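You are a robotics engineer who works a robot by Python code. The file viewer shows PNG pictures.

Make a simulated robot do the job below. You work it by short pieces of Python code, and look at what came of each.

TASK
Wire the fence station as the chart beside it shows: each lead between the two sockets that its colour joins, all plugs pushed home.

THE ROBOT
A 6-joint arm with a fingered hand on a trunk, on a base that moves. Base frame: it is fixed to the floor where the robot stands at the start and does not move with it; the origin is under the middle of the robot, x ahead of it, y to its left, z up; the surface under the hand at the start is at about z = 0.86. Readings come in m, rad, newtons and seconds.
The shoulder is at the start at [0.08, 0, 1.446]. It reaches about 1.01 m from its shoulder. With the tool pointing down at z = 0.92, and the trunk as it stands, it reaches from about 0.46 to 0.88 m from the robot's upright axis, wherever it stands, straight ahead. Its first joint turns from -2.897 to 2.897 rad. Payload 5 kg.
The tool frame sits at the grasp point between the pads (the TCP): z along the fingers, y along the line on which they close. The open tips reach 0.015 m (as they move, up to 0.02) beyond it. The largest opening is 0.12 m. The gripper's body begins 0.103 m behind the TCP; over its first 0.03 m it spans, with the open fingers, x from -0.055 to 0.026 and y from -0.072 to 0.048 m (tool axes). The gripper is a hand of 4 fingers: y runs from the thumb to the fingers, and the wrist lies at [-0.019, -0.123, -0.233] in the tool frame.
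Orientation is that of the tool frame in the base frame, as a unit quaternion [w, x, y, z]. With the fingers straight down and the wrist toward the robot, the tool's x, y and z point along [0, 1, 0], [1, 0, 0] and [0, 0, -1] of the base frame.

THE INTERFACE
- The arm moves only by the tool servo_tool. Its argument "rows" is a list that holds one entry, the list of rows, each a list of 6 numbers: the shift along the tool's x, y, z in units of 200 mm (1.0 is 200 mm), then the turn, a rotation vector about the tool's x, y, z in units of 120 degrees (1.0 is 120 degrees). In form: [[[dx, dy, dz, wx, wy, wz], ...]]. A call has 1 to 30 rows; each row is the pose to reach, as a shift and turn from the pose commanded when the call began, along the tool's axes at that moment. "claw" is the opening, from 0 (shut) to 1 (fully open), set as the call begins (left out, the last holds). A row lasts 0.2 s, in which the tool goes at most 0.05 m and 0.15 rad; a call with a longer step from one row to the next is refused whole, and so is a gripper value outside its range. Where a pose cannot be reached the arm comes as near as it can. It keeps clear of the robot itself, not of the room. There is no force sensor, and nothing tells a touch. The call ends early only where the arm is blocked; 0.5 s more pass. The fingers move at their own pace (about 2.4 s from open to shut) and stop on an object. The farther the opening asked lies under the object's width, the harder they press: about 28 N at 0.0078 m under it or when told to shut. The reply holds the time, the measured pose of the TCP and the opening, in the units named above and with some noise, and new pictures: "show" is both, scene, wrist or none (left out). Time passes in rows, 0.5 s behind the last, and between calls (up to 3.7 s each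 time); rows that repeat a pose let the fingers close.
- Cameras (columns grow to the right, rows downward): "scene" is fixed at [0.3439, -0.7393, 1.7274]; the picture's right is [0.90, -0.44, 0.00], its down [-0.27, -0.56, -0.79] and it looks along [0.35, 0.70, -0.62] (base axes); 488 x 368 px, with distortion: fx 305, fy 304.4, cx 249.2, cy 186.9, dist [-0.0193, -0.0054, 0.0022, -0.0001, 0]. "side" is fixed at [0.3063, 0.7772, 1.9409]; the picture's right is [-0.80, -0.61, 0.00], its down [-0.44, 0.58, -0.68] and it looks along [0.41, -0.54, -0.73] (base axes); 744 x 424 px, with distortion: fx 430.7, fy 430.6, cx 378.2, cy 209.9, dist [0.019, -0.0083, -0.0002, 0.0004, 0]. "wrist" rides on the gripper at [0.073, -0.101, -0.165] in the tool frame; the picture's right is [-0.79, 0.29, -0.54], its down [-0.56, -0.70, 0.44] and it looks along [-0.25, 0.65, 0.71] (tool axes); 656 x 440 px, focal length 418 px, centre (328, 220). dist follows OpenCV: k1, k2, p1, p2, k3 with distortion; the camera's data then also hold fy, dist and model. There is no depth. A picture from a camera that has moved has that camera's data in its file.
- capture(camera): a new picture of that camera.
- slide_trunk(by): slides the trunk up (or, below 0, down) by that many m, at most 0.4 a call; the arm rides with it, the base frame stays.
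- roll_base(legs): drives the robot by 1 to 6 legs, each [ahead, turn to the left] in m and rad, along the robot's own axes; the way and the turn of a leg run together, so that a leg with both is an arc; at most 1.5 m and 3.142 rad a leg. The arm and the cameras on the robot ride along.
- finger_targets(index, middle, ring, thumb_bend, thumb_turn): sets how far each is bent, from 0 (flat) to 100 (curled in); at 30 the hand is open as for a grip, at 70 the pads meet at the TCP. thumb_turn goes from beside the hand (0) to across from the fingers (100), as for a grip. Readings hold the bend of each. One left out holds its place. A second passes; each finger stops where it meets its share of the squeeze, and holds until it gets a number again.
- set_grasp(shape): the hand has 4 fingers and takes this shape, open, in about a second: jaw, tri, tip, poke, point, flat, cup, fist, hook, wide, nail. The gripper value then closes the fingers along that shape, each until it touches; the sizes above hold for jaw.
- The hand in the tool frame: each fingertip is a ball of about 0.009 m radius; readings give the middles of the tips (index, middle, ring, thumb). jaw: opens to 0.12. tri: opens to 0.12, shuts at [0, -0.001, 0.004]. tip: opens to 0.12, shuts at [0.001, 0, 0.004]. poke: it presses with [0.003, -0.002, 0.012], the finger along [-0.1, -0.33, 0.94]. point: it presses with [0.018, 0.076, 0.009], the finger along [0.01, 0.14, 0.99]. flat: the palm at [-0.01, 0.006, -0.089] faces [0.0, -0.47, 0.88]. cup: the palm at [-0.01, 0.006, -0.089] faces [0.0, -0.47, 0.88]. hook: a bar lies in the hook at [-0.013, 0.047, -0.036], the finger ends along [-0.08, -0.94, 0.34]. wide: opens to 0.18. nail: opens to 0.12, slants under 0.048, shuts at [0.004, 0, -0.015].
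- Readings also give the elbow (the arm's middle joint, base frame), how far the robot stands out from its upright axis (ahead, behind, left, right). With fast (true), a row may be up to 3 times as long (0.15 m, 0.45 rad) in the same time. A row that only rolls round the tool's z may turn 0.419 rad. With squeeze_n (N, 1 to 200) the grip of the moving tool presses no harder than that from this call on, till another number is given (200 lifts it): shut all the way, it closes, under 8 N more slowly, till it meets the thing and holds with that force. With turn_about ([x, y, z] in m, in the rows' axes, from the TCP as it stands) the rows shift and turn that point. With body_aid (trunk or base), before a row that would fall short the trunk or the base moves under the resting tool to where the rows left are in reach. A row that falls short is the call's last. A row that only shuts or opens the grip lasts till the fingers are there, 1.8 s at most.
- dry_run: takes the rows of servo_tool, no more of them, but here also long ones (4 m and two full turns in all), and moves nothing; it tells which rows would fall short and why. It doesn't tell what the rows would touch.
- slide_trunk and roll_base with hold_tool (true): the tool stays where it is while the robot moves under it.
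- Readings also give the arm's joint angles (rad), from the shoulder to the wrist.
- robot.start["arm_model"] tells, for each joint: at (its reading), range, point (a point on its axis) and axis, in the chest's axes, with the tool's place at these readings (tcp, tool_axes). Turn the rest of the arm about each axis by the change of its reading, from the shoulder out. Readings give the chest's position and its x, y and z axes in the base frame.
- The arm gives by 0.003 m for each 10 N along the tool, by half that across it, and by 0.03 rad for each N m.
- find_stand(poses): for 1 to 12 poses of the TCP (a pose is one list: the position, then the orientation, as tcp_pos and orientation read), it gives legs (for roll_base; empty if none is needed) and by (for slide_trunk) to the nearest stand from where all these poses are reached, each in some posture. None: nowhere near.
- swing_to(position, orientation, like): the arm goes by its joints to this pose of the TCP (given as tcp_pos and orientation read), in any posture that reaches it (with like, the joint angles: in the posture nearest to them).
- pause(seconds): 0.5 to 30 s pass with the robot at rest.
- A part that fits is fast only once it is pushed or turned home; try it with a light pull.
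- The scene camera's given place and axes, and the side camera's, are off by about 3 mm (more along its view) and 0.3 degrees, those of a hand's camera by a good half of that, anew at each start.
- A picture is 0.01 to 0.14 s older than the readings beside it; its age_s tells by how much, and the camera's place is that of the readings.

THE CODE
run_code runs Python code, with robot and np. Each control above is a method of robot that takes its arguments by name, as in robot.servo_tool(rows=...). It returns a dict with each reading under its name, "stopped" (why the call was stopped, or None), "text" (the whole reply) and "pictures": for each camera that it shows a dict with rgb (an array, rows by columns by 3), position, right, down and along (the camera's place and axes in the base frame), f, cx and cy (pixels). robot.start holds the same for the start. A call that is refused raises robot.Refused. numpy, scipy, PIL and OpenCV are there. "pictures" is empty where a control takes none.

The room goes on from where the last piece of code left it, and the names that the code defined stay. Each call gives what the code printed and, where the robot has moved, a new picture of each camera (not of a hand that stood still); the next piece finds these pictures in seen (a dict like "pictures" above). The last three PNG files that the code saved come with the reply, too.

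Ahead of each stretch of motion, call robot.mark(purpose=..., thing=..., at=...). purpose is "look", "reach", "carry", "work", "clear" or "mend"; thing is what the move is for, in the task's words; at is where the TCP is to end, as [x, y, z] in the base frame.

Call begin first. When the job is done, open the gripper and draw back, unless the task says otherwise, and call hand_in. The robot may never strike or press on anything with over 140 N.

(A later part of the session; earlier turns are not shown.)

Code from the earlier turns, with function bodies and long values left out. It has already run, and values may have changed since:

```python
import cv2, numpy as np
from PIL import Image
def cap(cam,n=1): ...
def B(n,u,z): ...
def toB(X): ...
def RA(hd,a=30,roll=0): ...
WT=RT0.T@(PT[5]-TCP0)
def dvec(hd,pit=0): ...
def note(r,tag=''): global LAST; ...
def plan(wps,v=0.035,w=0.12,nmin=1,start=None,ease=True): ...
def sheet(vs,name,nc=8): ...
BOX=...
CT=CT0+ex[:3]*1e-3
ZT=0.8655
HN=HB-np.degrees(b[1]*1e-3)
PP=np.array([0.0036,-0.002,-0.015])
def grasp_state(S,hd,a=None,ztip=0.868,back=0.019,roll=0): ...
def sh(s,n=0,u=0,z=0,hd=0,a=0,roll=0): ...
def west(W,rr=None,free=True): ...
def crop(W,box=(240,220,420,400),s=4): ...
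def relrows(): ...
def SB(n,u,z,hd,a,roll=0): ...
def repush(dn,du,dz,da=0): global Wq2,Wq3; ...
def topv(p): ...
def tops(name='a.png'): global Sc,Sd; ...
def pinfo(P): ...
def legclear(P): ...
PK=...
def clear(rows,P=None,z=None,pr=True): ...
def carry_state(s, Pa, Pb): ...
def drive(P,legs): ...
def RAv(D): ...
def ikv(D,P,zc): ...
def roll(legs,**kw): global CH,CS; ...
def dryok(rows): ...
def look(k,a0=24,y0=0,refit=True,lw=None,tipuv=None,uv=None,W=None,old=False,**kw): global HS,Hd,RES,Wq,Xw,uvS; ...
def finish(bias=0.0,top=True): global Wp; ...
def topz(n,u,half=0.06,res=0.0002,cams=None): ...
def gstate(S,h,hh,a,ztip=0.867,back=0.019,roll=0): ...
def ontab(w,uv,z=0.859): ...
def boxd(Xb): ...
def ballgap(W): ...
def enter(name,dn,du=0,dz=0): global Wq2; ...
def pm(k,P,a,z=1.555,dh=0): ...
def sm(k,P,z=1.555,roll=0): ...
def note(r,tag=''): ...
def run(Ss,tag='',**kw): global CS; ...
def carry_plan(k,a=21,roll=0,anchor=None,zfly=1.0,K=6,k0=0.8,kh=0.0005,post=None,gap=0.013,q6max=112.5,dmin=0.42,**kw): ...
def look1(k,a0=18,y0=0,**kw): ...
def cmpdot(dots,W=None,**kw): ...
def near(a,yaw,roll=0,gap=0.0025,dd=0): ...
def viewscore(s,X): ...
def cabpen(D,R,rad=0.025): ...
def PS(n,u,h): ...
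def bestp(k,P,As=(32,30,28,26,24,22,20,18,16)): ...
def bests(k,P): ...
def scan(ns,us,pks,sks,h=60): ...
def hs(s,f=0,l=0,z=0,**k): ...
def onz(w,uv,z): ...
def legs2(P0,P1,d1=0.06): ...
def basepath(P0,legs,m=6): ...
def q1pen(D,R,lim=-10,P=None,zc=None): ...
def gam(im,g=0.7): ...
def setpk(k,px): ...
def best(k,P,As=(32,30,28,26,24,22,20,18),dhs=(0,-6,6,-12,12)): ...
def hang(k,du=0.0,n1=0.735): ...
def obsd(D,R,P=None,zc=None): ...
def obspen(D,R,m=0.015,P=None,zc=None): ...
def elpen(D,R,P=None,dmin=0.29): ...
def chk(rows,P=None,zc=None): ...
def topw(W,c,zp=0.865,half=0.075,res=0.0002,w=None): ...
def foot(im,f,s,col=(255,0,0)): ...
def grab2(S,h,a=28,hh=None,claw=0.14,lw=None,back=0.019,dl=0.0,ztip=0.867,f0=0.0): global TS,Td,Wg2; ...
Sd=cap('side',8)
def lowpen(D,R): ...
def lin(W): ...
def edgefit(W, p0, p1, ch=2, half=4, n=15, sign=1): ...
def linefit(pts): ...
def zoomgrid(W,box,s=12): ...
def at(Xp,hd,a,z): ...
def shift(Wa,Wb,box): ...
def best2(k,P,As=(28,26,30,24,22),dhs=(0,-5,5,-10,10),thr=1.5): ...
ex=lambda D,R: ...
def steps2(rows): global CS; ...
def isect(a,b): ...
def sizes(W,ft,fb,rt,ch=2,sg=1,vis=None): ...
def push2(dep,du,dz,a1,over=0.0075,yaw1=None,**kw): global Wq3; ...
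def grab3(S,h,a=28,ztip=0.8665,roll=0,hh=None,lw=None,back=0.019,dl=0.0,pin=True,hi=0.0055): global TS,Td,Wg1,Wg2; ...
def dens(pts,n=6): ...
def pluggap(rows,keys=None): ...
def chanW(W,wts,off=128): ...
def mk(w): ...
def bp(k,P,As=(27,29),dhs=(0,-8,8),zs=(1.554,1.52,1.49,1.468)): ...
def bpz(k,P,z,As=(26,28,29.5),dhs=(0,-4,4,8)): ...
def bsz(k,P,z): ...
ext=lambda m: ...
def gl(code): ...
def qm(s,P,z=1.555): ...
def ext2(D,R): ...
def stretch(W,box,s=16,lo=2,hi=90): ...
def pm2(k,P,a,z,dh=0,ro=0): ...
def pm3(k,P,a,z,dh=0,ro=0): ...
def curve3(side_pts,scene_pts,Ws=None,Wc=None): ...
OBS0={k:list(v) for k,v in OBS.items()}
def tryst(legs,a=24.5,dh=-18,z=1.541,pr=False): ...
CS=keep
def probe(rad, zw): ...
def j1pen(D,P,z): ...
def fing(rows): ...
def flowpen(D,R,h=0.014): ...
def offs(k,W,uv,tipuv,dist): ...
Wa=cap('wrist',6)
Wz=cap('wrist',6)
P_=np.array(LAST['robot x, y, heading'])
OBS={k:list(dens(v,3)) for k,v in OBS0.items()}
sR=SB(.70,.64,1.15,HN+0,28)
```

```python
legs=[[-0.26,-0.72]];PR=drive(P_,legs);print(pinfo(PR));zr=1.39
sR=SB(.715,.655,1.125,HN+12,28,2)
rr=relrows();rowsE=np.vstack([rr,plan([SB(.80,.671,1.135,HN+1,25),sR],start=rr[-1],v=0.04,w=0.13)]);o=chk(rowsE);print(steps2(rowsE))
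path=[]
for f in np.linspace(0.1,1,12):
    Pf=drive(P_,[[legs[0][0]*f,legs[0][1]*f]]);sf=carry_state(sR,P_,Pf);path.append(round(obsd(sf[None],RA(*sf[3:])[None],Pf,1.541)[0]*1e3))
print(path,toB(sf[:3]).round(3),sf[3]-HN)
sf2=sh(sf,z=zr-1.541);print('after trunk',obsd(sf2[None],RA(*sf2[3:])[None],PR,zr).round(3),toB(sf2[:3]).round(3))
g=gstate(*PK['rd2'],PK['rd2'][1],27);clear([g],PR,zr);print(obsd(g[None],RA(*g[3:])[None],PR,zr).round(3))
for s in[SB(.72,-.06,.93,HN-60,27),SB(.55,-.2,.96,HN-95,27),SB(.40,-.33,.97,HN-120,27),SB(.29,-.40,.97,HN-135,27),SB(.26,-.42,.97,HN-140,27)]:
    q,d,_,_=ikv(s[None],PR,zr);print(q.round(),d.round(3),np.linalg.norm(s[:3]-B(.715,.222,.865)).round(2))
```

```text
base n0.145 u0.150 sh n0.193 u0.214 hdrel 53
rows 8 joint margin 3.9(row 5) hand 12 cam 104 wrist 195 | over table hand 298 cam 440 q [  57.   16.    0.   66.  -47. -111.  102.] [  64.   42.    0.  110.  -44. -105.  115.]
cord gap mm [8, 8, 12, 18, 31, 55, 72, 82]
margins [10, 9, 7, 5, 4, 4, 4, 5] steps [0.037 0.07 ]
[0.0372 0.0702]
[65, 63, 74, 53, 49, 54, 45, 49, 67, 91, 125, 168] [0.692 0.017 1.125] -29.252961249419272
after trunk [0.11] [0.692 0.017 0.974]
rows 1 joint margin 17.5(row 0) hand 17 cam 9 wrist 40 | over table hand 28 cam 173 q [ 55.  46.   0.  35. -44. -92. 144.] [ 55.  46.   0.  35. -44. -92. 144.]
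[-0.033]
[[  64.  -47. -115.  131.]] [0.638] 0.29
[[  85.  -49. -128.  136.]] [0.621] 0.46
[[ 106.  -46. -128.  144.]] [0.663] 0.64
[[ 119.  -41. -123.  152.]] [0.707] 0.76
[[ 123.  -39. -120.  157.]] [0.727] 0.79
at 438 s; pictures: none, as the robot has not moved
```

```python
print(BOX)
ob=OBS
for dh in(0,10,15,20,25,30):
    for a in(26,30):
        g=gstate(*PK['rd2'],PK['rd2'][1]+dh,a);o=clear([g],PR,zr,pr=False)[0];wr=g[:3]+RA(*g[3:])@WT
        print(dh,a,'hand %.0f cam %.0f wrist %.0f'%tuple(o[1:4]),'wrist',toB(wr).round(3),'cam',toB(g[:3]+RA(*g[3:])@CT).round(3),{k:round(np.linalg.norm(np.array(ob[k])-wr,axis=1).min()*1e3) for k in('or','gr2','hens')})
Image.fromarray(cv2.resize(topv(Sd)[60:520,600:1000],None,fx=2.2,fy=2.2,interpolation=cv2.INTER_CUBIC)).save('t.png')
```

```text
{'SOLAR': 0, 'SUN': 1, 'R+': 1, 'R-': 1, 'LOAD': 1, '12V': 2, 'EARTH': 2, 'FENCE': 2, 'B+': 3, 'B-': 3, 'ROD': 4, 'IN': 5, 'A': 5, 'B': 5, 'C': 5, 'MARES': 6, 'PONY': 6, 'HERD': 6}
0 26 hand 16 cam 11 wrist 39 wrist [0.847 0.186 1.053] cam [0.911 0.089 1.032] {'or': 54, 'gr2': 94, 'hens': 98}
0 30 hand 22 cam 3 wrist 46 wrist [0.838 0.195 1.044] cam [0.903 0.097 1.031] {'or': 49, 'gr2': 93, 'hens': 96}
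10 26 hand 28 cam 0 wrist 67 wrist [0.818 0.184 1.053] cam [0.898 0.1   1.032] {'or': 30, 'gr2': 89, 'hens': 99}
10 30 hand 26 cam 0 wrist 76 wrist [0.808 0.191 1.044] cam [0.888 0.106 1.031] {'or': 21, 'gr2': 87, 'hens': 98}
15 26 hand 26 cam 0 wrist 81 wrist [0.804 0.181 1.053] cam [0.891 0.104 1.032] {'or': 21, 'gr2': 89, 'hens': 102}
15 30 hand 25 cam 3 wrist 91 wrist [0.793 0.187 1.044] cam [0.881 0.11  1.031] {'or': 14, 'gr2': 88, 'hens': 100}
20 26 hand 25 cam 1 wrist 95 wrist [0.79  0.177 1.053] cam [0.883 0.108 1.032] {'or': 20, 'gr2': 92, 'hens': 104}
20 30 hand 26 cam 12 wrist 106 wrist [0.778 0.182 1.044] cam [0.872 0.113 1.031] {'or': 21, 'gr2': 92, 'hens': 102}
25 26 hand 27 cam 9 wrist 109 wrist [0.776 0.171 1.053] cam [0.875 0.111 1.032] {'or': 29, 'gr2': 98, 'hens': 107}
25 30 hand 29 cam 20 wrist 120 wrist [0.764 0.176 1.044] cam [0.864 0.115 1.031] {'or': 35, 'gr2': 99, 'hens': 105}
30 26 hand 31 cam 17 wrist 122 wrist [0.763 0.165 1.053] cam [0.867 0.113 1.032] {'or': 42, 'gr2': 106, 'hens': 110}
30 30 hand 33 cam 28 wrist 133 wrist [0.751 0.168 1.044] cam [0.856 0.116 1.031] {'or': 50, 'gr2': 109, 'hens': 110}
at 438 s; pictures: t.png
```

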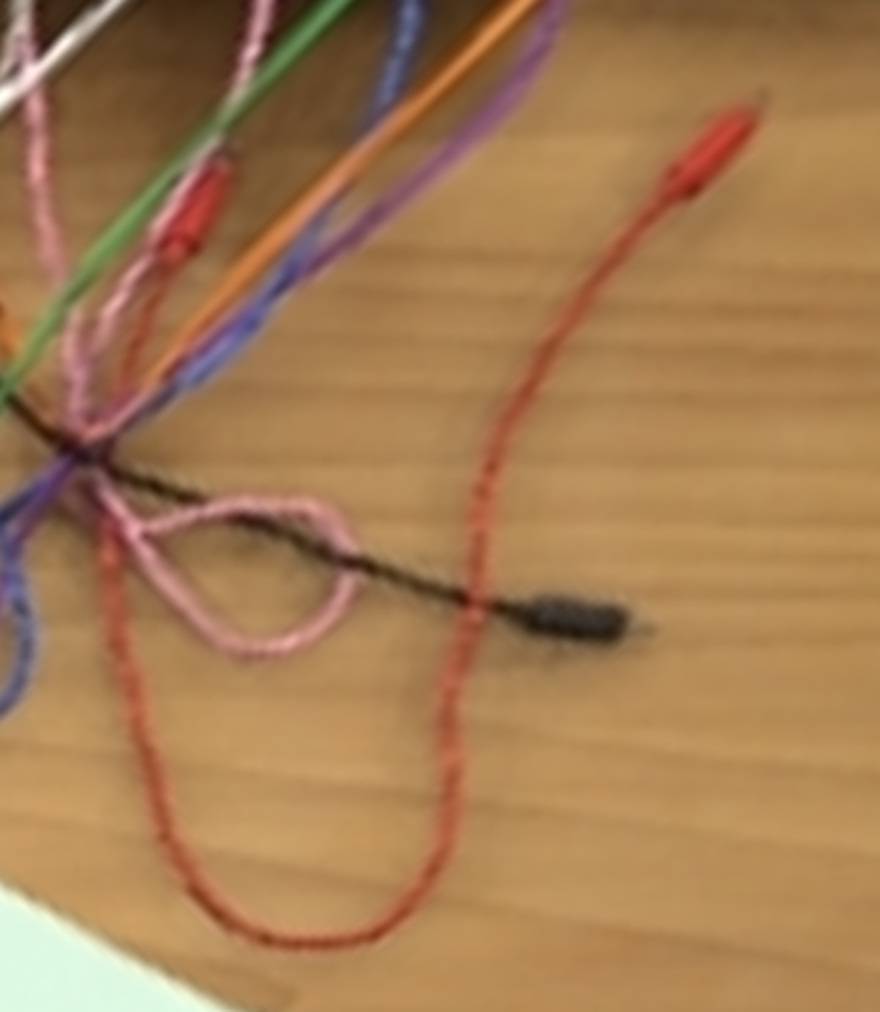

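```python
legs=[[-0.04,-0.73],[-0.16,0.0]];PR=drive(P_,legs);print(pinfo(PR),legclear(PR));zc=1.541
def along(P,legs,n=5):
    out=[P]
    for lg in legs:
        out+=[drive(P,[[lg[0]*f,lg[1]*f]]) for f in np.linspace(0,1,n+1)[1:]];P=drive(P,[lg])
    return out
for s in[SB(.68,.40,1.07,HN+25,18),SB(.70,.42,1.09,HN+25,18),SB(.69,.50,1.09,HN+25,22),SB(.70,.36,1.10,HN+30,12)]:
    print(toB(s[:3]).round(2),[int(qm(s,P,zc)[0]) for P in along(P_,legs,3)],[round(float(elpen(s[None],RA(*s[3:])[None],P)[0]),1) for P in along(P_,legs,3)],obsd(s[None],RA(*s[3:])[None],PR,zc).round(3))
gC=grasp_state(B(.568,.191,ZT)+0.019*dvec(HN+35),HN+35,a=6,ztip=0.8665)
pull=np.array([gC,SB(.49,.11,.90,HN+15,6),SB(.46,-.02,.92,HN-5,6),SB(.495,-.185,.87,HN-25,6)])
o=clear(pull,PR,zc);print(o[:,0].round(),o[:,6:].round(),elpen(pull,np.array([RA(*s[3:]) for s in pull]),PR))
for n_,u_,h_ in[(.785,-.01,25),(.80,0,10),(.82,0,0),(.76,-.03,35)]:
    PK['t']=(B(n_,u_,ZT),HN+h_);print(round(float(pm('t',PR,27,zc)),1),end=' ')
```

```text
base n0.108 u0.230 sh n0.157 u0.293 hdrel 53 0.6000944038548085
[0.68 0.4  1.07] [24, 23, 21, 19, 17, 15, 15] [0.0, 0.0, 0.0, 0.0, 0.0, 0.0, 0.0] [0.084]
[0.7  0.42 1.09] [20, 18, 17, 15, 13, 13, 13] [0.0, 0.0, 0.0, 0.0, 0.0, 0.0, 0.0] [0.082]
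[0.69 0.5  1.09] [18, 17, 15, 13, 12, 12, 13] [0.0, 0.0, 0.0, 0.0, 0.0, 0.0, 0.0] [0.11]
[0.7  0.36 1.1 ] [18, 17, 16, 14, 13, 12, 12] [0.0, 0.0, 0.0, 0.0, 0.0, 0.0, 0.0] [0.079]
rows 4 joint margin 29.7(row 3) hand 265 cam 328 wrist 411 | over table hand 56 cam 164 q [ 58. -16.   0.  68. -35. -77.  60.] [ 97.  17.   0. 111. -28. -61.  80.]
[54. 43. 38. 30.] [[ 58. -10.   0.  98. -28. -61.  60.]
 [ 69. -16.   0. 111. -30. -72.  65.]
 [ 87.  -7.   0. 107. -30. -77.  64.]
 [ 97.  17.   0.  68. -35. -70.  80.]] [0.     3.9129 0.     0.    ]
36.4 30.8 10.3 35.6
at 438 s; pictures: none, as the robot has not moved
```

```python
legs=[[-0.04,-0.73],[-0.18,0.0]];PR=drive(P_,legs)
sW=SB(.67,.39,1.065,HN+28,16)
rr=relrows();rowsE=np.vstack([rr,plan([SB(.79,.671,1.135,HN+2,25),SB(.70,.62,1.125,HN+20,25,1),sW],start=rr[-1],v=0.044,w=0.13)]);o=chk(rowsE);print(steps2(rowsE))
print([int(qm(sW,P,zc)[0]) for P in along(P_,legs,3)],[round(float(elpen(sW[None],RA(*sW[3:])[None],P)[0]),1) for P in along(P_,legs,3)])
assert o[:,0].min()>1.5 and dryok(rowsE)
robot.mark(purpose='clear',thing='yellow lead',at=rr[-1][:3].tolist())
r=run(rowsE[:3],'release',claw=0.15,squeeze_n=200)
Wr=cap('wrist',2)
robot.mark(purpose='reach',thing='red lead',at=gC[:3].tolist())
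r=run(rowsE[3:],'back')
r=roll(legs,hold_tool=True)
tops();Image.fromarray(crop(Wr,(230,240,380,350),6)).save('q.png')
```

```text
rows 14 joint margin 3.7(row 4) hand 12 cam 104 wrist 195 | over table hand 257 cam 384 q [  60.   -2.    0.   66.  -47. -111.   58.] [ 97.  42.   0. 125. -24. -90. 115.]
cord gap mm [8, 8, 12, 18, 34, 61, 77, 76, 88, 108, 114, 105, 88, 78]
margins [10, 9, 7, 5, 4, 4, 6, 9, 12, 15, 18, 21, 24, 25] steps [0.04  0.097]
[0.0402 0.0972]
[24, 24, 22, 21, 17, 16, 15] [0.0, 0.0, 0.0, 0.4, 0.0, 0.0, 0.0]
release t 439.3 stop None tcpB [0.8483 0.671  1.1287] open 0.0174 q [  63.   40.    0.   71.  -45. -108.  113.] chest [0.2158 0.3953 1.5415]
   errB mm [-1.   0.1  0.4] deg [-0.09 -0.06 -0.19] tips [[3.6, 18.3, -13.4], [3.0, -20.7, -16.8]]
back t 442.0 stop None tcpB [0.6709 0.3907 1.0644] open 0.0201 q [ 97.  -2.   0. 125. -24. -90.  58.] chest [0.2161 0.3953 1.5415]
   errB mm [ 0.9  0.7 -0.6] deg [ 0.48  0.15 -0.03] tips [[4.2, 18.4, -15.3], [3.0, -20.7, -16.8]]
base t 452.2 stop None tcpB [0.6727 0.3922 1.0655] open 0.0201 q [ 28.  12.   0. 108. -37. -99.  80.] chest [0.0972 0.2176 1.5405]
None 
base n0.097 u0.218 sh n0.146 u0.281 hdrel 52 wanted base n0.095 u0.215 sh n0.144 u0.278 hdrel 53 leg 0.616
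sync-exp [2.7 2.2 0.5] [-0.22  0.1  -0.07]
at 452 s; pictures: scene, wrist, side, a.png, q.png
```

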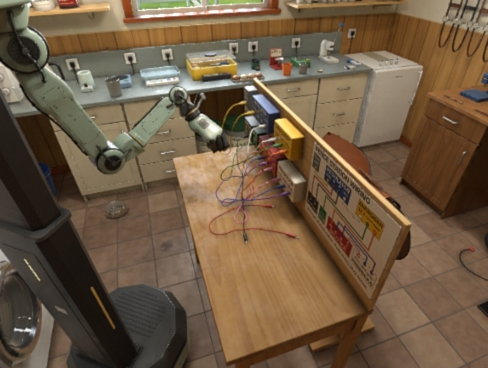

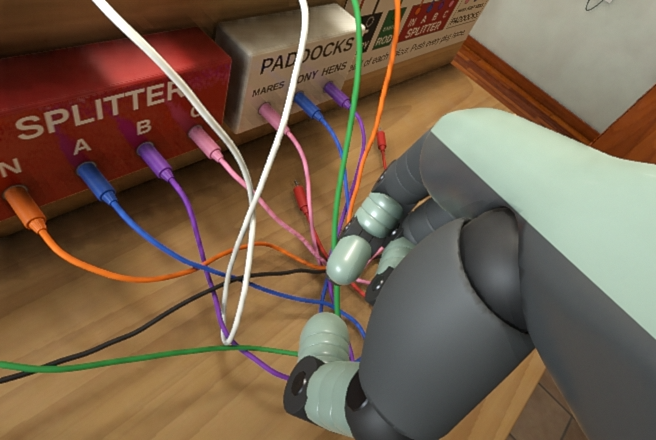

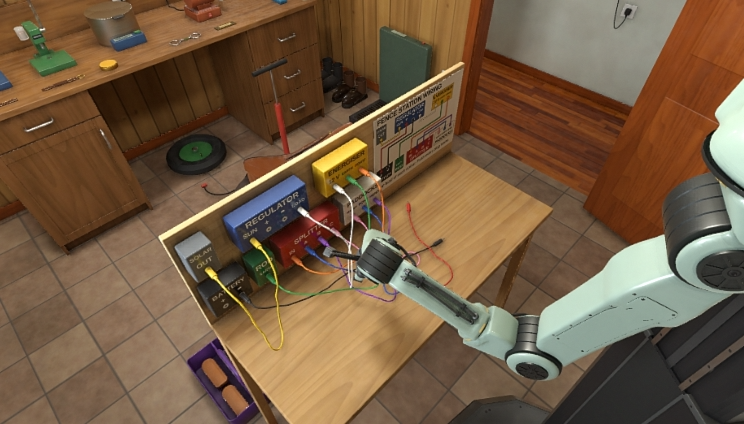

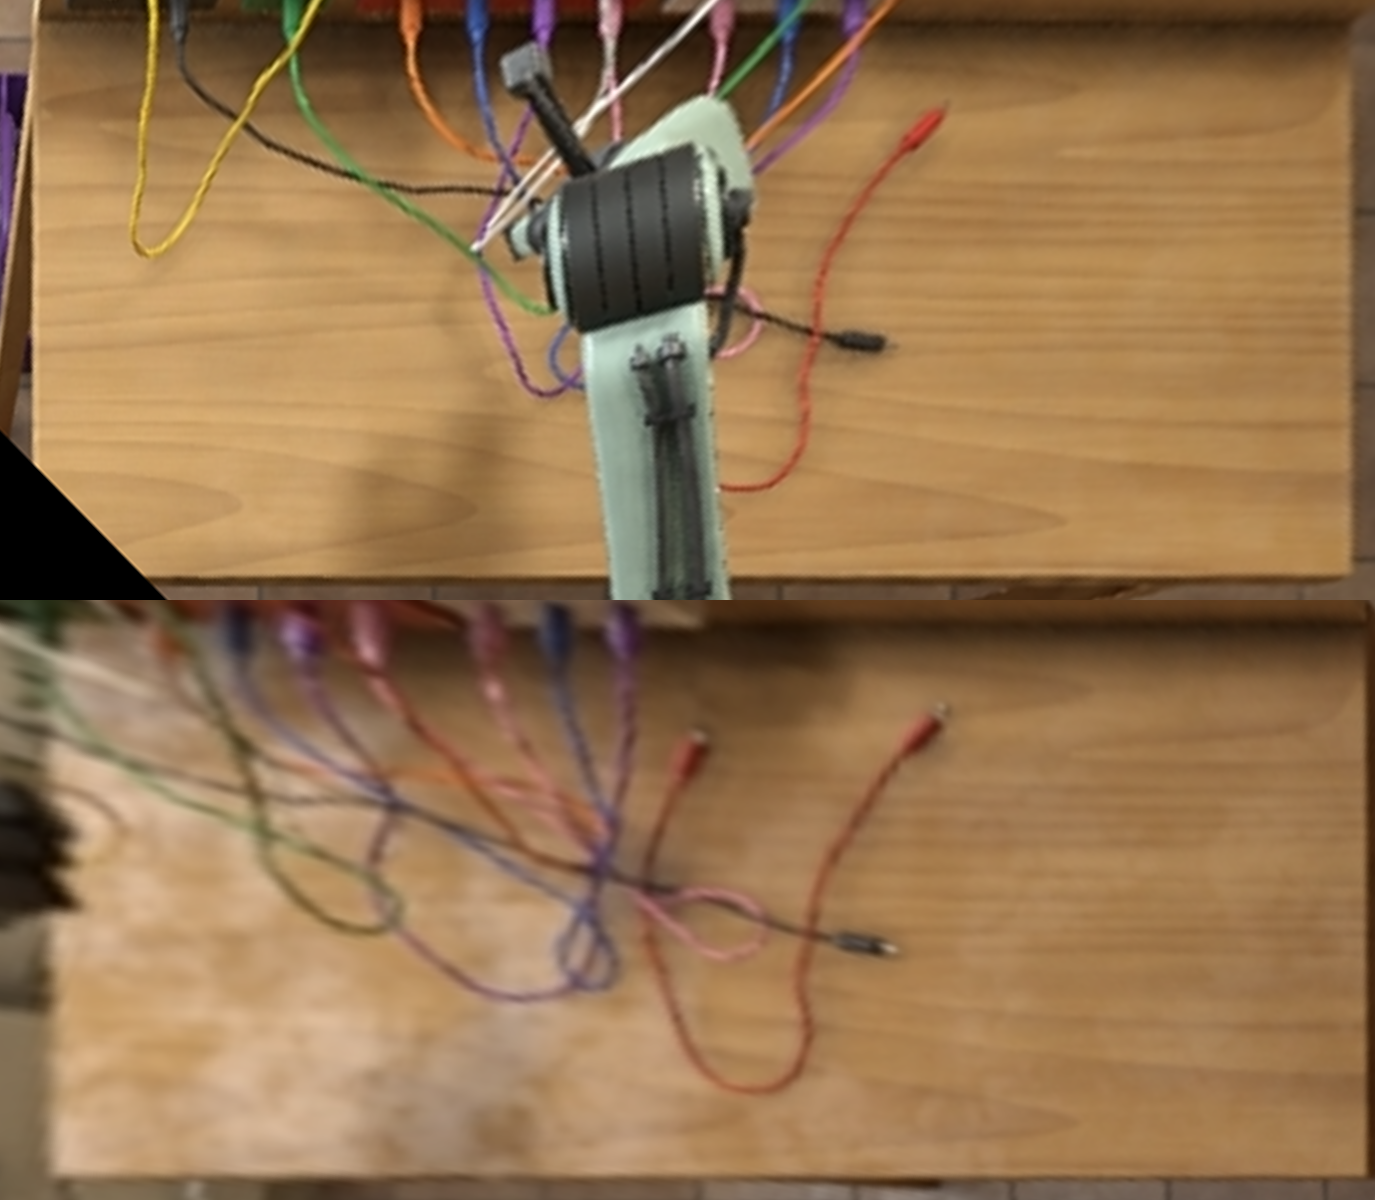

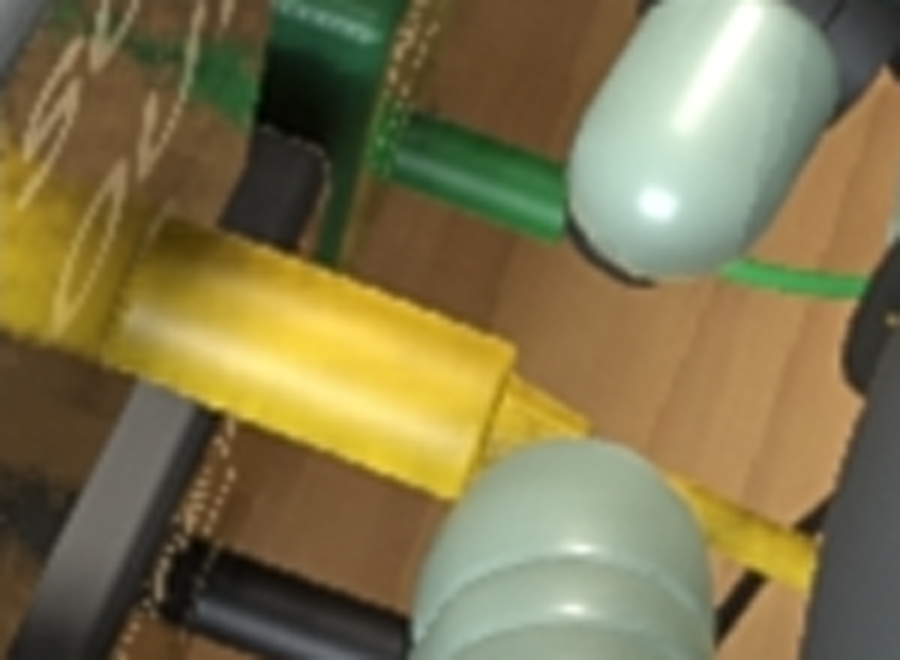

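```python
P_=np.array(LAST['robot x, y, heading']);zc=1.541
hC=HN+38
gC=grasp_state(B(.572,.195,ZT)+0.019*dvec(hC),hC,a=7,ztip=0.8665);pre=sh(gC,z=0.018)
rowsF=plan([SB(.60,.29,1.02,HN+32,11),sh(gC,z=0.06),pre],v=0.042,w=0.13);o=chk(rowsF);print(elpen(rowsF,np.array([RA(*s[3:]) for s in rowsF])).round(1))
assert o[:,0].min()>2 and dryok(rowsF)
r=run(rowsF,'fly',claw=0.13)
cap('wrist');Wg=cap('wrist',3)
tw,f=topw(Wg,(0.60,0.18),zp=0.861,half=0.09);foot(tw,f,gC)
Image.fromarray(tw).save('t.png')
```

```text
rows 9 joint margin 16.6(row 0) hand 187 cam 249 wrist 361 | over table hand 72 cam 182 q [ 29.  -9.   0. 100. -36. -98.  56.] [ 56.   9.   0. 116. -25. -63.  78.]
cord gap mm [70, 65, 77, 94, 114, 107, 103, 103, 103]
margins [17, 19, 22, 26, 32, 38, 45, 50, 52] steps [0.041 0.036]
[0. 0. 0. 0. 0. 0. 0. 0. 0.]
fly t 454.4 stop None tcpB [0.5706 0.1914 0.8695] open 0.0151 q [ 56.  -9.   0. 100. -26. -62.  57.] chest [0.097  0.2173 1.5405]
   errB mm [-1.3 -0.9  0.3] deg [ 0.27 -0.02 -0.25] tips [[5.3, 16.6, -14.5], [2.1, -17.9, -16.0]]
at 454 s; pictures: scene, wrist, side, t.png
```

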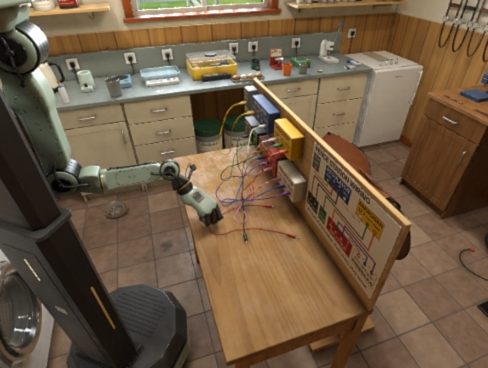

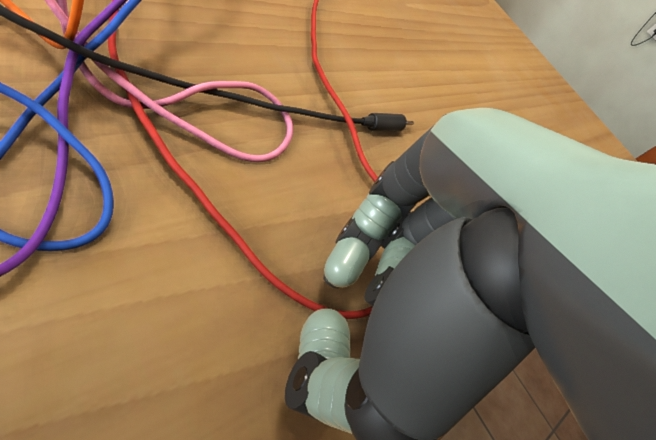

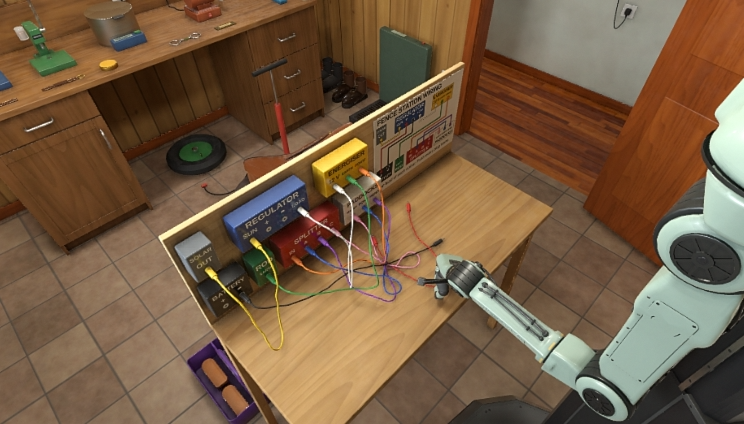

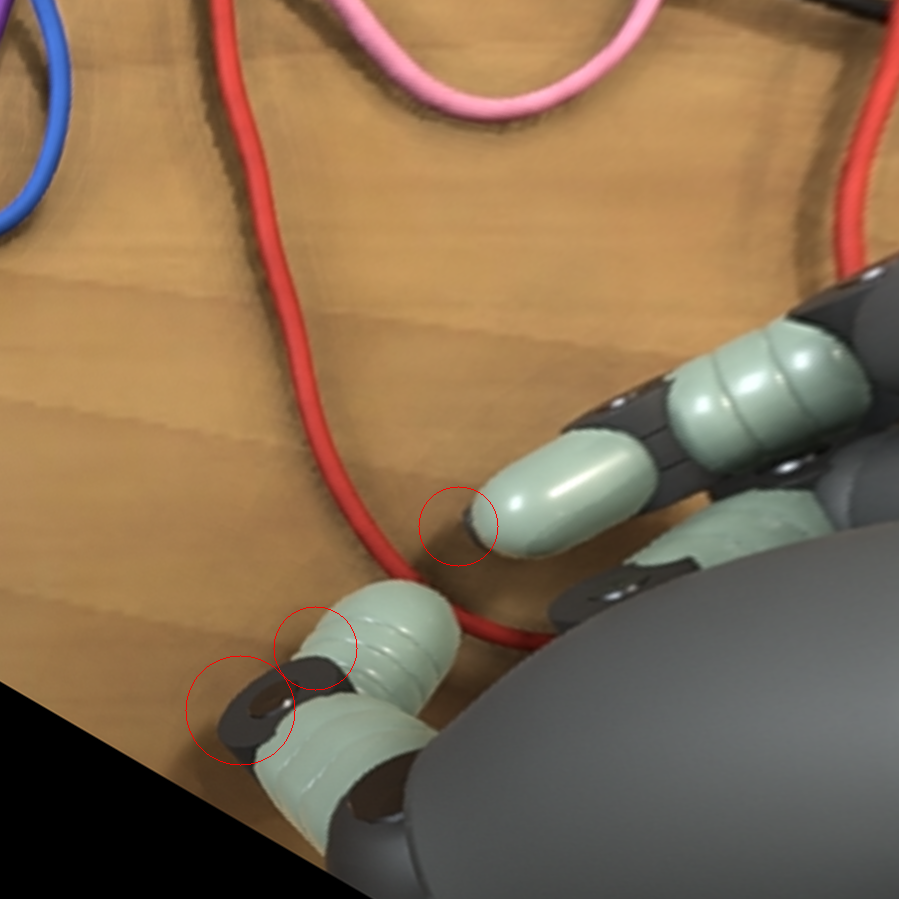

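```python
Wk=cap('wrist',6);Image.fromarray(crop(Wk,(0,0,320,180),5)).save('t.png')
w=west(Wk);print([toB(onz(w,uv,0.8612)).round(4).tolist() for uv in[(285,290),(300,298),(315,306),(355,314)]],toB(gC[:3]+RA(*gC[3:])@PP).round(4))
```

```text
[[0.5895, 0.2013, 0.8612], [0.5828, 0.196, 0.8612], [0.5759, 0.1906, 0.8612], [0.5632, 0.1716, 0.8612]] [0.572  0.195  0.8665]
at 454 s; pictures: t.png
```

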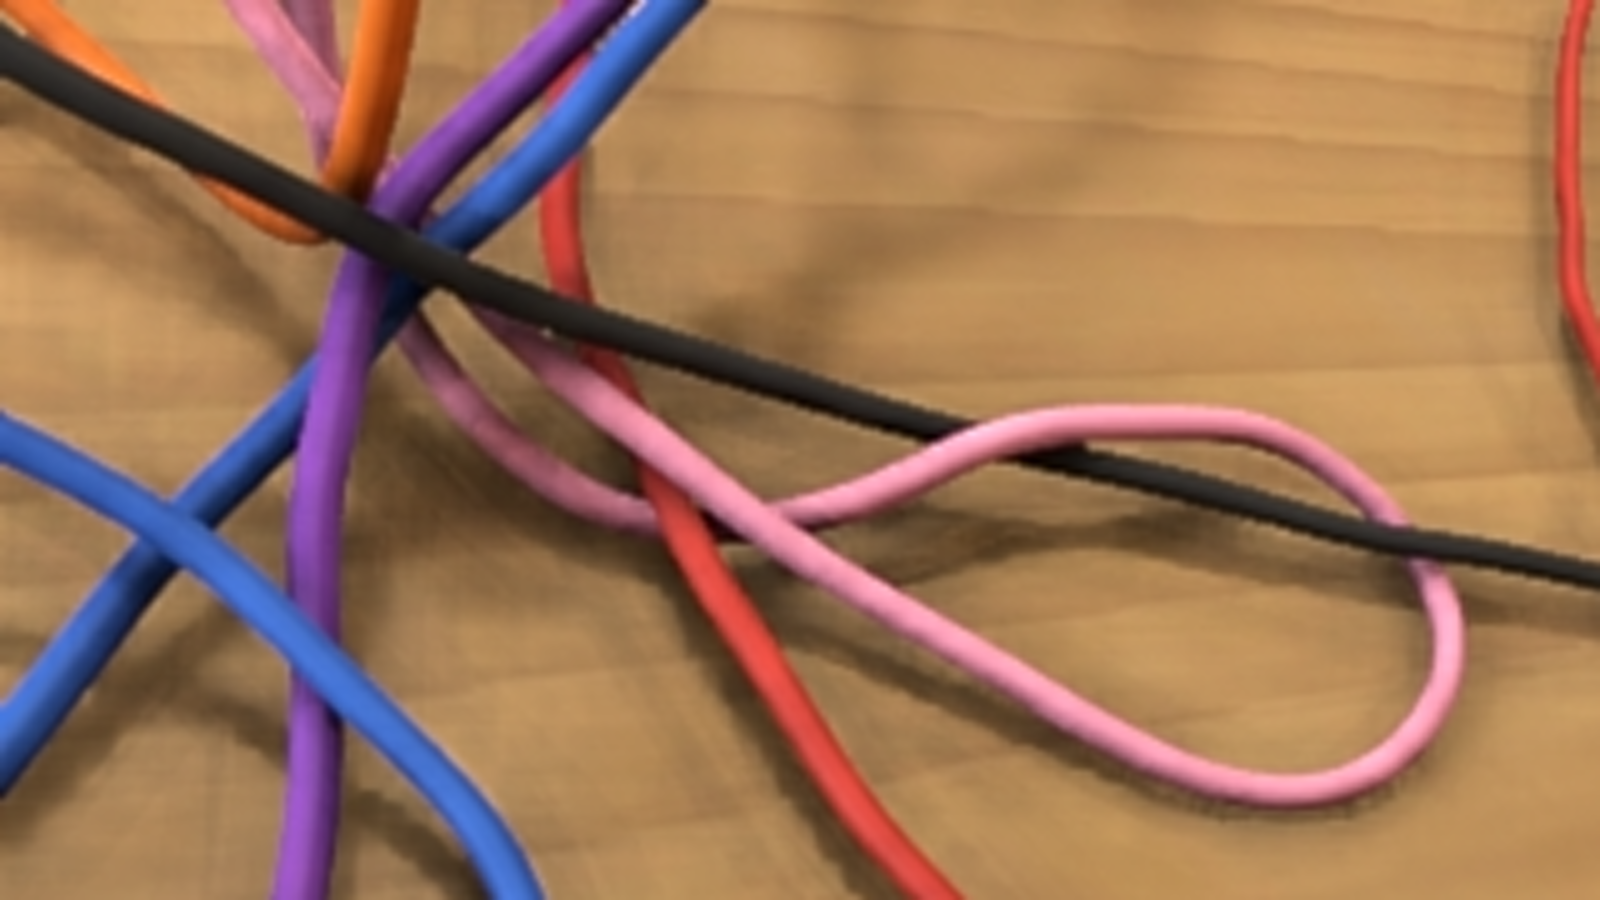

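```python
hC=HN+40
gC=grasp_state(B(.5765,.1912,ZT)+0.019*dvec(hC),hC,a=7,ztip=0.8665)
rows=plan([gC],v=0.008);clear(rows)
r=run(rows,'down');Wg1=cap('wrist',1)
r=run([CS.copy()],'close5',claw=0.0,squeeze_n=5);print(r['bend'])
cap('wrist');Wg2=cap('wrist',3)
sheet([crop(Wg1,(250,230,400,360),5),crop(Wg2,(250,230,400,360),5)],'g.png')
```

```text
rows 4 joint margin 53.2(row 0) hand 254 cam 331 wrist 424 | over table hand 54 cam 164 q [ 56.  -9.   0.  96. -26. -62.  55.] [ 57.  -8.   0.  99. -25. -58.  57.]
down t 455.4 stop None tcpB [0.5766 0.1879 0.8536] open 0.0156 q [ 57.  -8.   0.  96. -25. -58.  55.] chest [0.0968 0.2171 1.5411]
   errB mm [ 0.1 -0.7  2.4] deg [ 0.17 -0.1  -0.11] tips [[4.8, 17.4, -15.2], [3.1, -19.3, -17.6]]
close5 t 456.1 stop None tcpB [0.5768 0.1872 0.853 ] open 0.0065 q [ 57.  -8.   0.  96. -25. -58.  55.] chest [0.0969 0.2169 1.5409]
   errB mm [ 0.3 -1.4  1.8] deg [ 0.06 -0.14 -0.12] tips [[6.1, 11.6, -15.5], [2.9, -12.9, -16.6]]
[75.0, 93.0, 95.0, 50.0, 100.0]
at 456 s; pictures: scene, wrist, side, g.png
```

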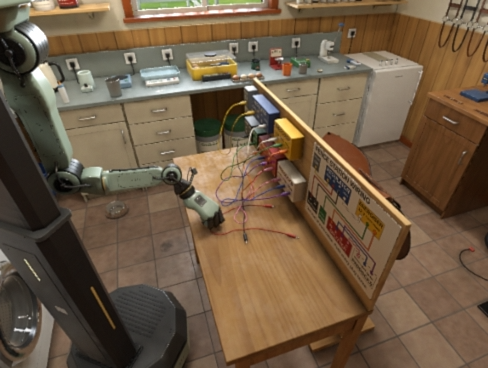

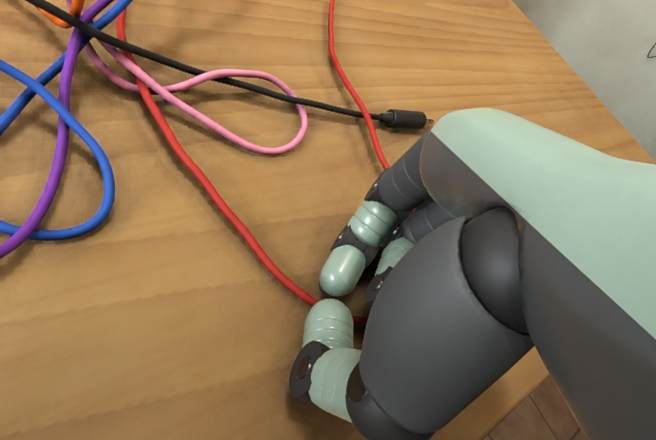

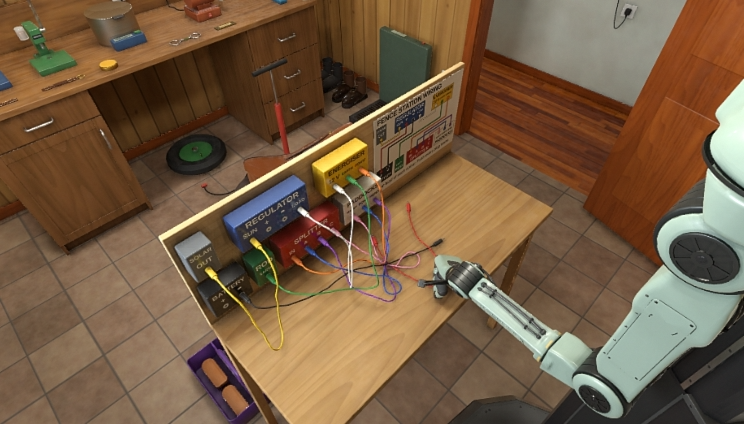

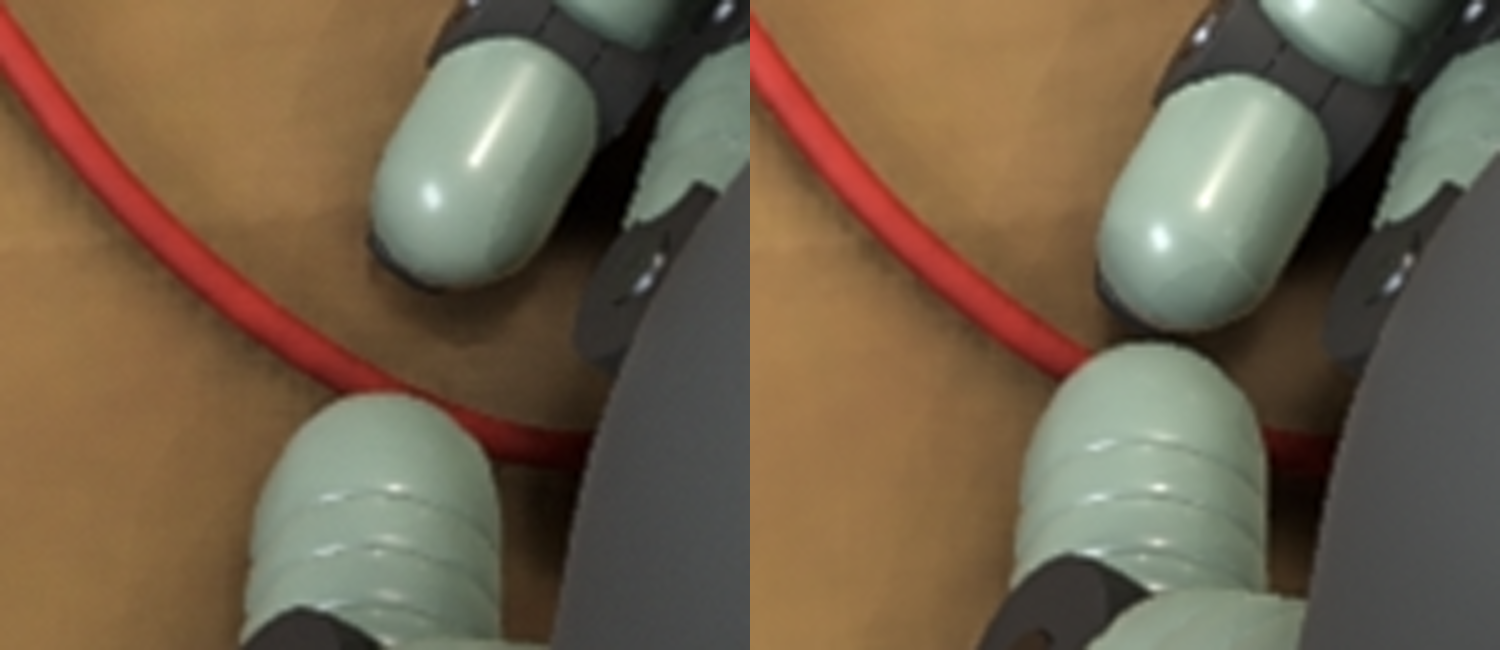

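```python
robot.mark(purpose='carry',thing='red lead',at=B(.495,-.185,.87).tolist())
r=run([sh(CS,z=0.0003),sh(CS,z=0.0008),sh(CS,z=0.004),sh(CS,z=0.012,n=-0.003)],'carry',claw=0.0,squeeze_n=15);print(r['bend'])
cap('wrist');Wg3=cap('wrist',3)
sheet([crop(Wg2,(250,230,400,360),5),crop(Wg3,(250,230,400,360),5)],'g.png')
```

```text
carry t 457.4 stop None tcpB [0.5734 0.1901 0.8639] open 0.0001 q [ 57.  -9.   0.  99. -24. -60.  54.] chest [0.097  0.217  1.5409]
   errB mm [-0.1  1.5  0.7] deg [0.18 0.15 0.04] tips [[5.9, 6.1, -14.1], [3.3, -10.1, -15.7]]
[76.0, 98.0, 99.0, 53.0, 100.0]
at 457 s; pictures: scene, wrist, side, g.png
```

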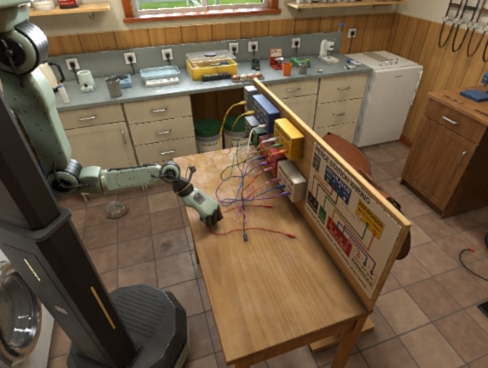

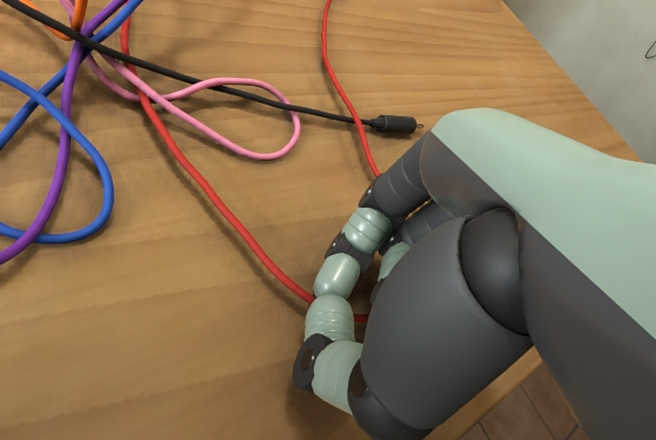

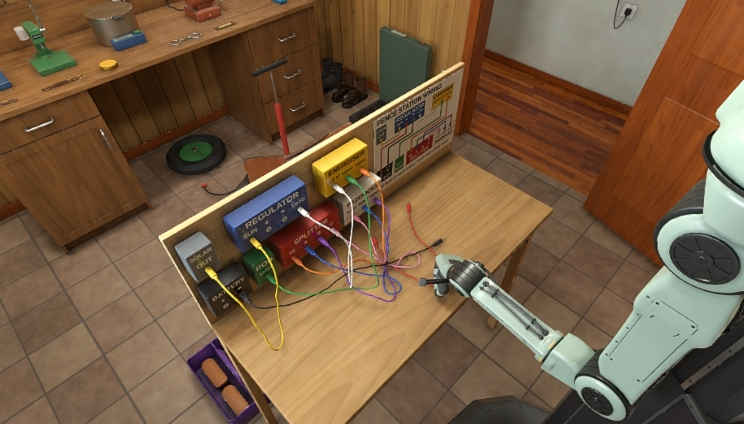

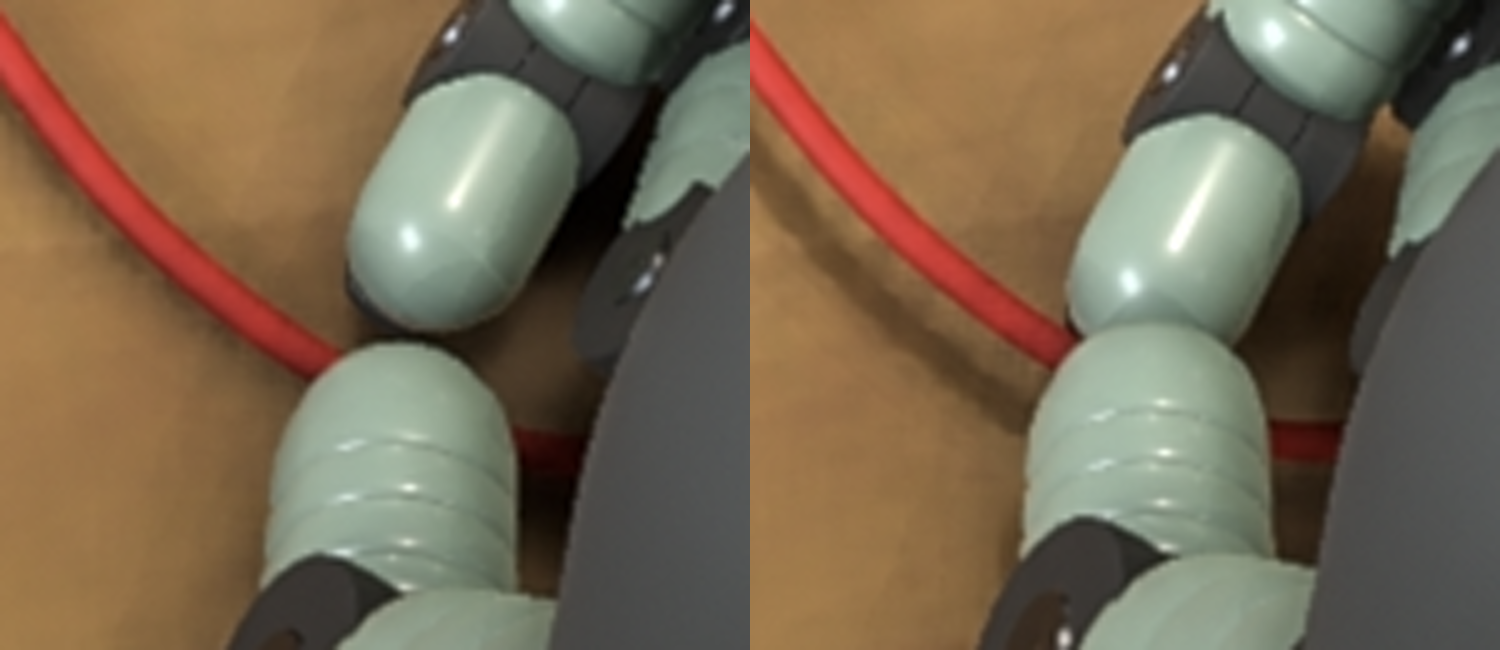

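```python
s1=SB(.455,.035,.885,HN-12,-2)
rows=plan([SB(.50,.15,.878,HN+15,0),SB(.465,.10,.885,HN-3,-4),s1],v=0.025,w=0.12);o=chk(rows);print(elpen(rows,np.array([RA(*s[3:]) for s in rows])).round(1),fing(rows))
assert o[:,0].min()>2 and dryok(rows)
r=run(rows,'pullout',claw=0.0,squeeze_n=20)
tops()
```

```text
rows 11 joint margin 24.3(row 7) hand 268 cam 330 wrist 414 | over table hand 69 cam 178 q [ 55. -10.   0.  99. -37. -91.  58.] [ 73.  -5.   0. 103. -27. -63.  79.]
cord gap mm [114, 130, 137, 143, 151, 162, 179, 199, 214, 221, 224]
margins [52, 47, 42, 37, 32, 28, 25, 24, 24, 25, 25] steps [0.023 0.111]
[0. 0. 0. 0. 0. 0. 0. 0. 0. 0. 0.] [13, 16, 19, 23, 26, 28, 30, 31, 32, 32, 32]
pullout t 460.1 stop None tcpB [0.4554 0.0351 0.8858] open 0.0001 q [ 73.  -5.   0.  99. -37. -90.  80.] chest [0.0972 0.2167 1.5419]
   errB mm [0.4 0.1 0.8] deg [-0.   -0.14 -0.15] tips [[5.9, 6.1, -14.1], [3.3, -10.1, -15.7]]
at 460 s; pictures: scene, wrist, side, a.png
```

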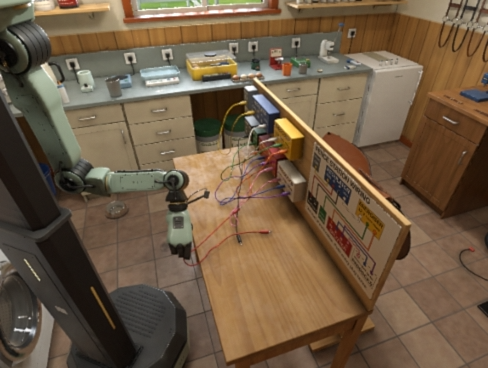

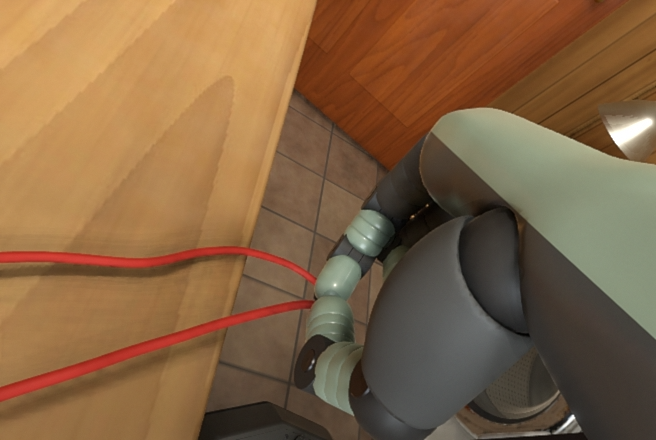

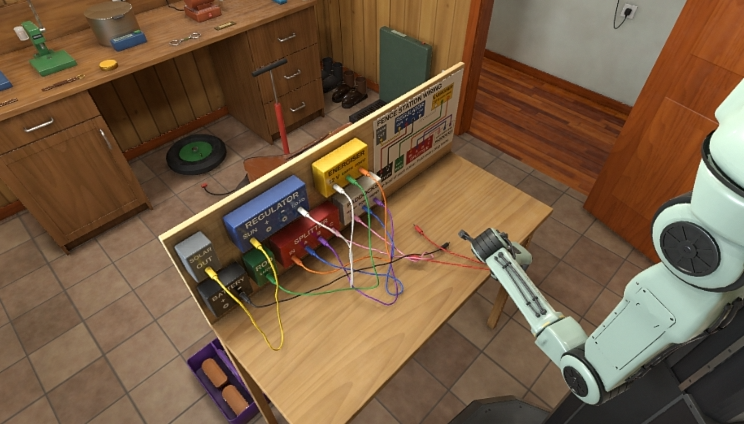

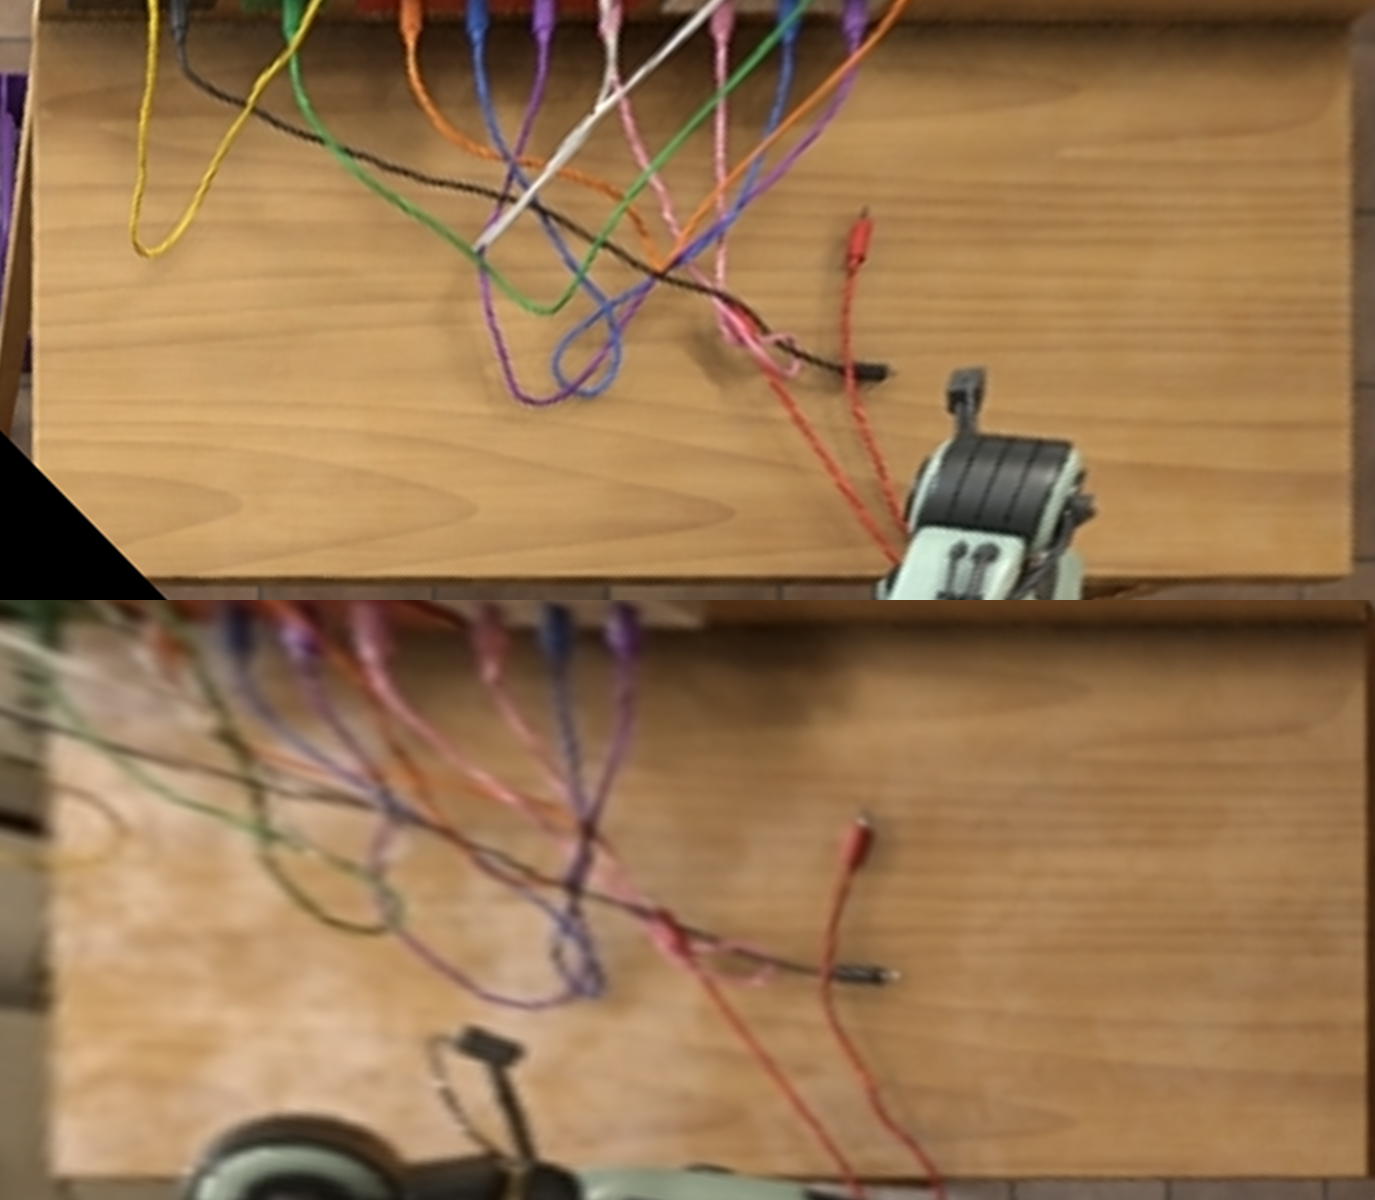

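```python
Sn=cap('side',8);Cn=cap('scene',8)
sheet([zoomgrid(Sn,(385,232,460,285),12),zoomgrid(Cn,(218,192,258,248),11)],'t.png')
```

```text
at 460 s; pictures: t.png
```

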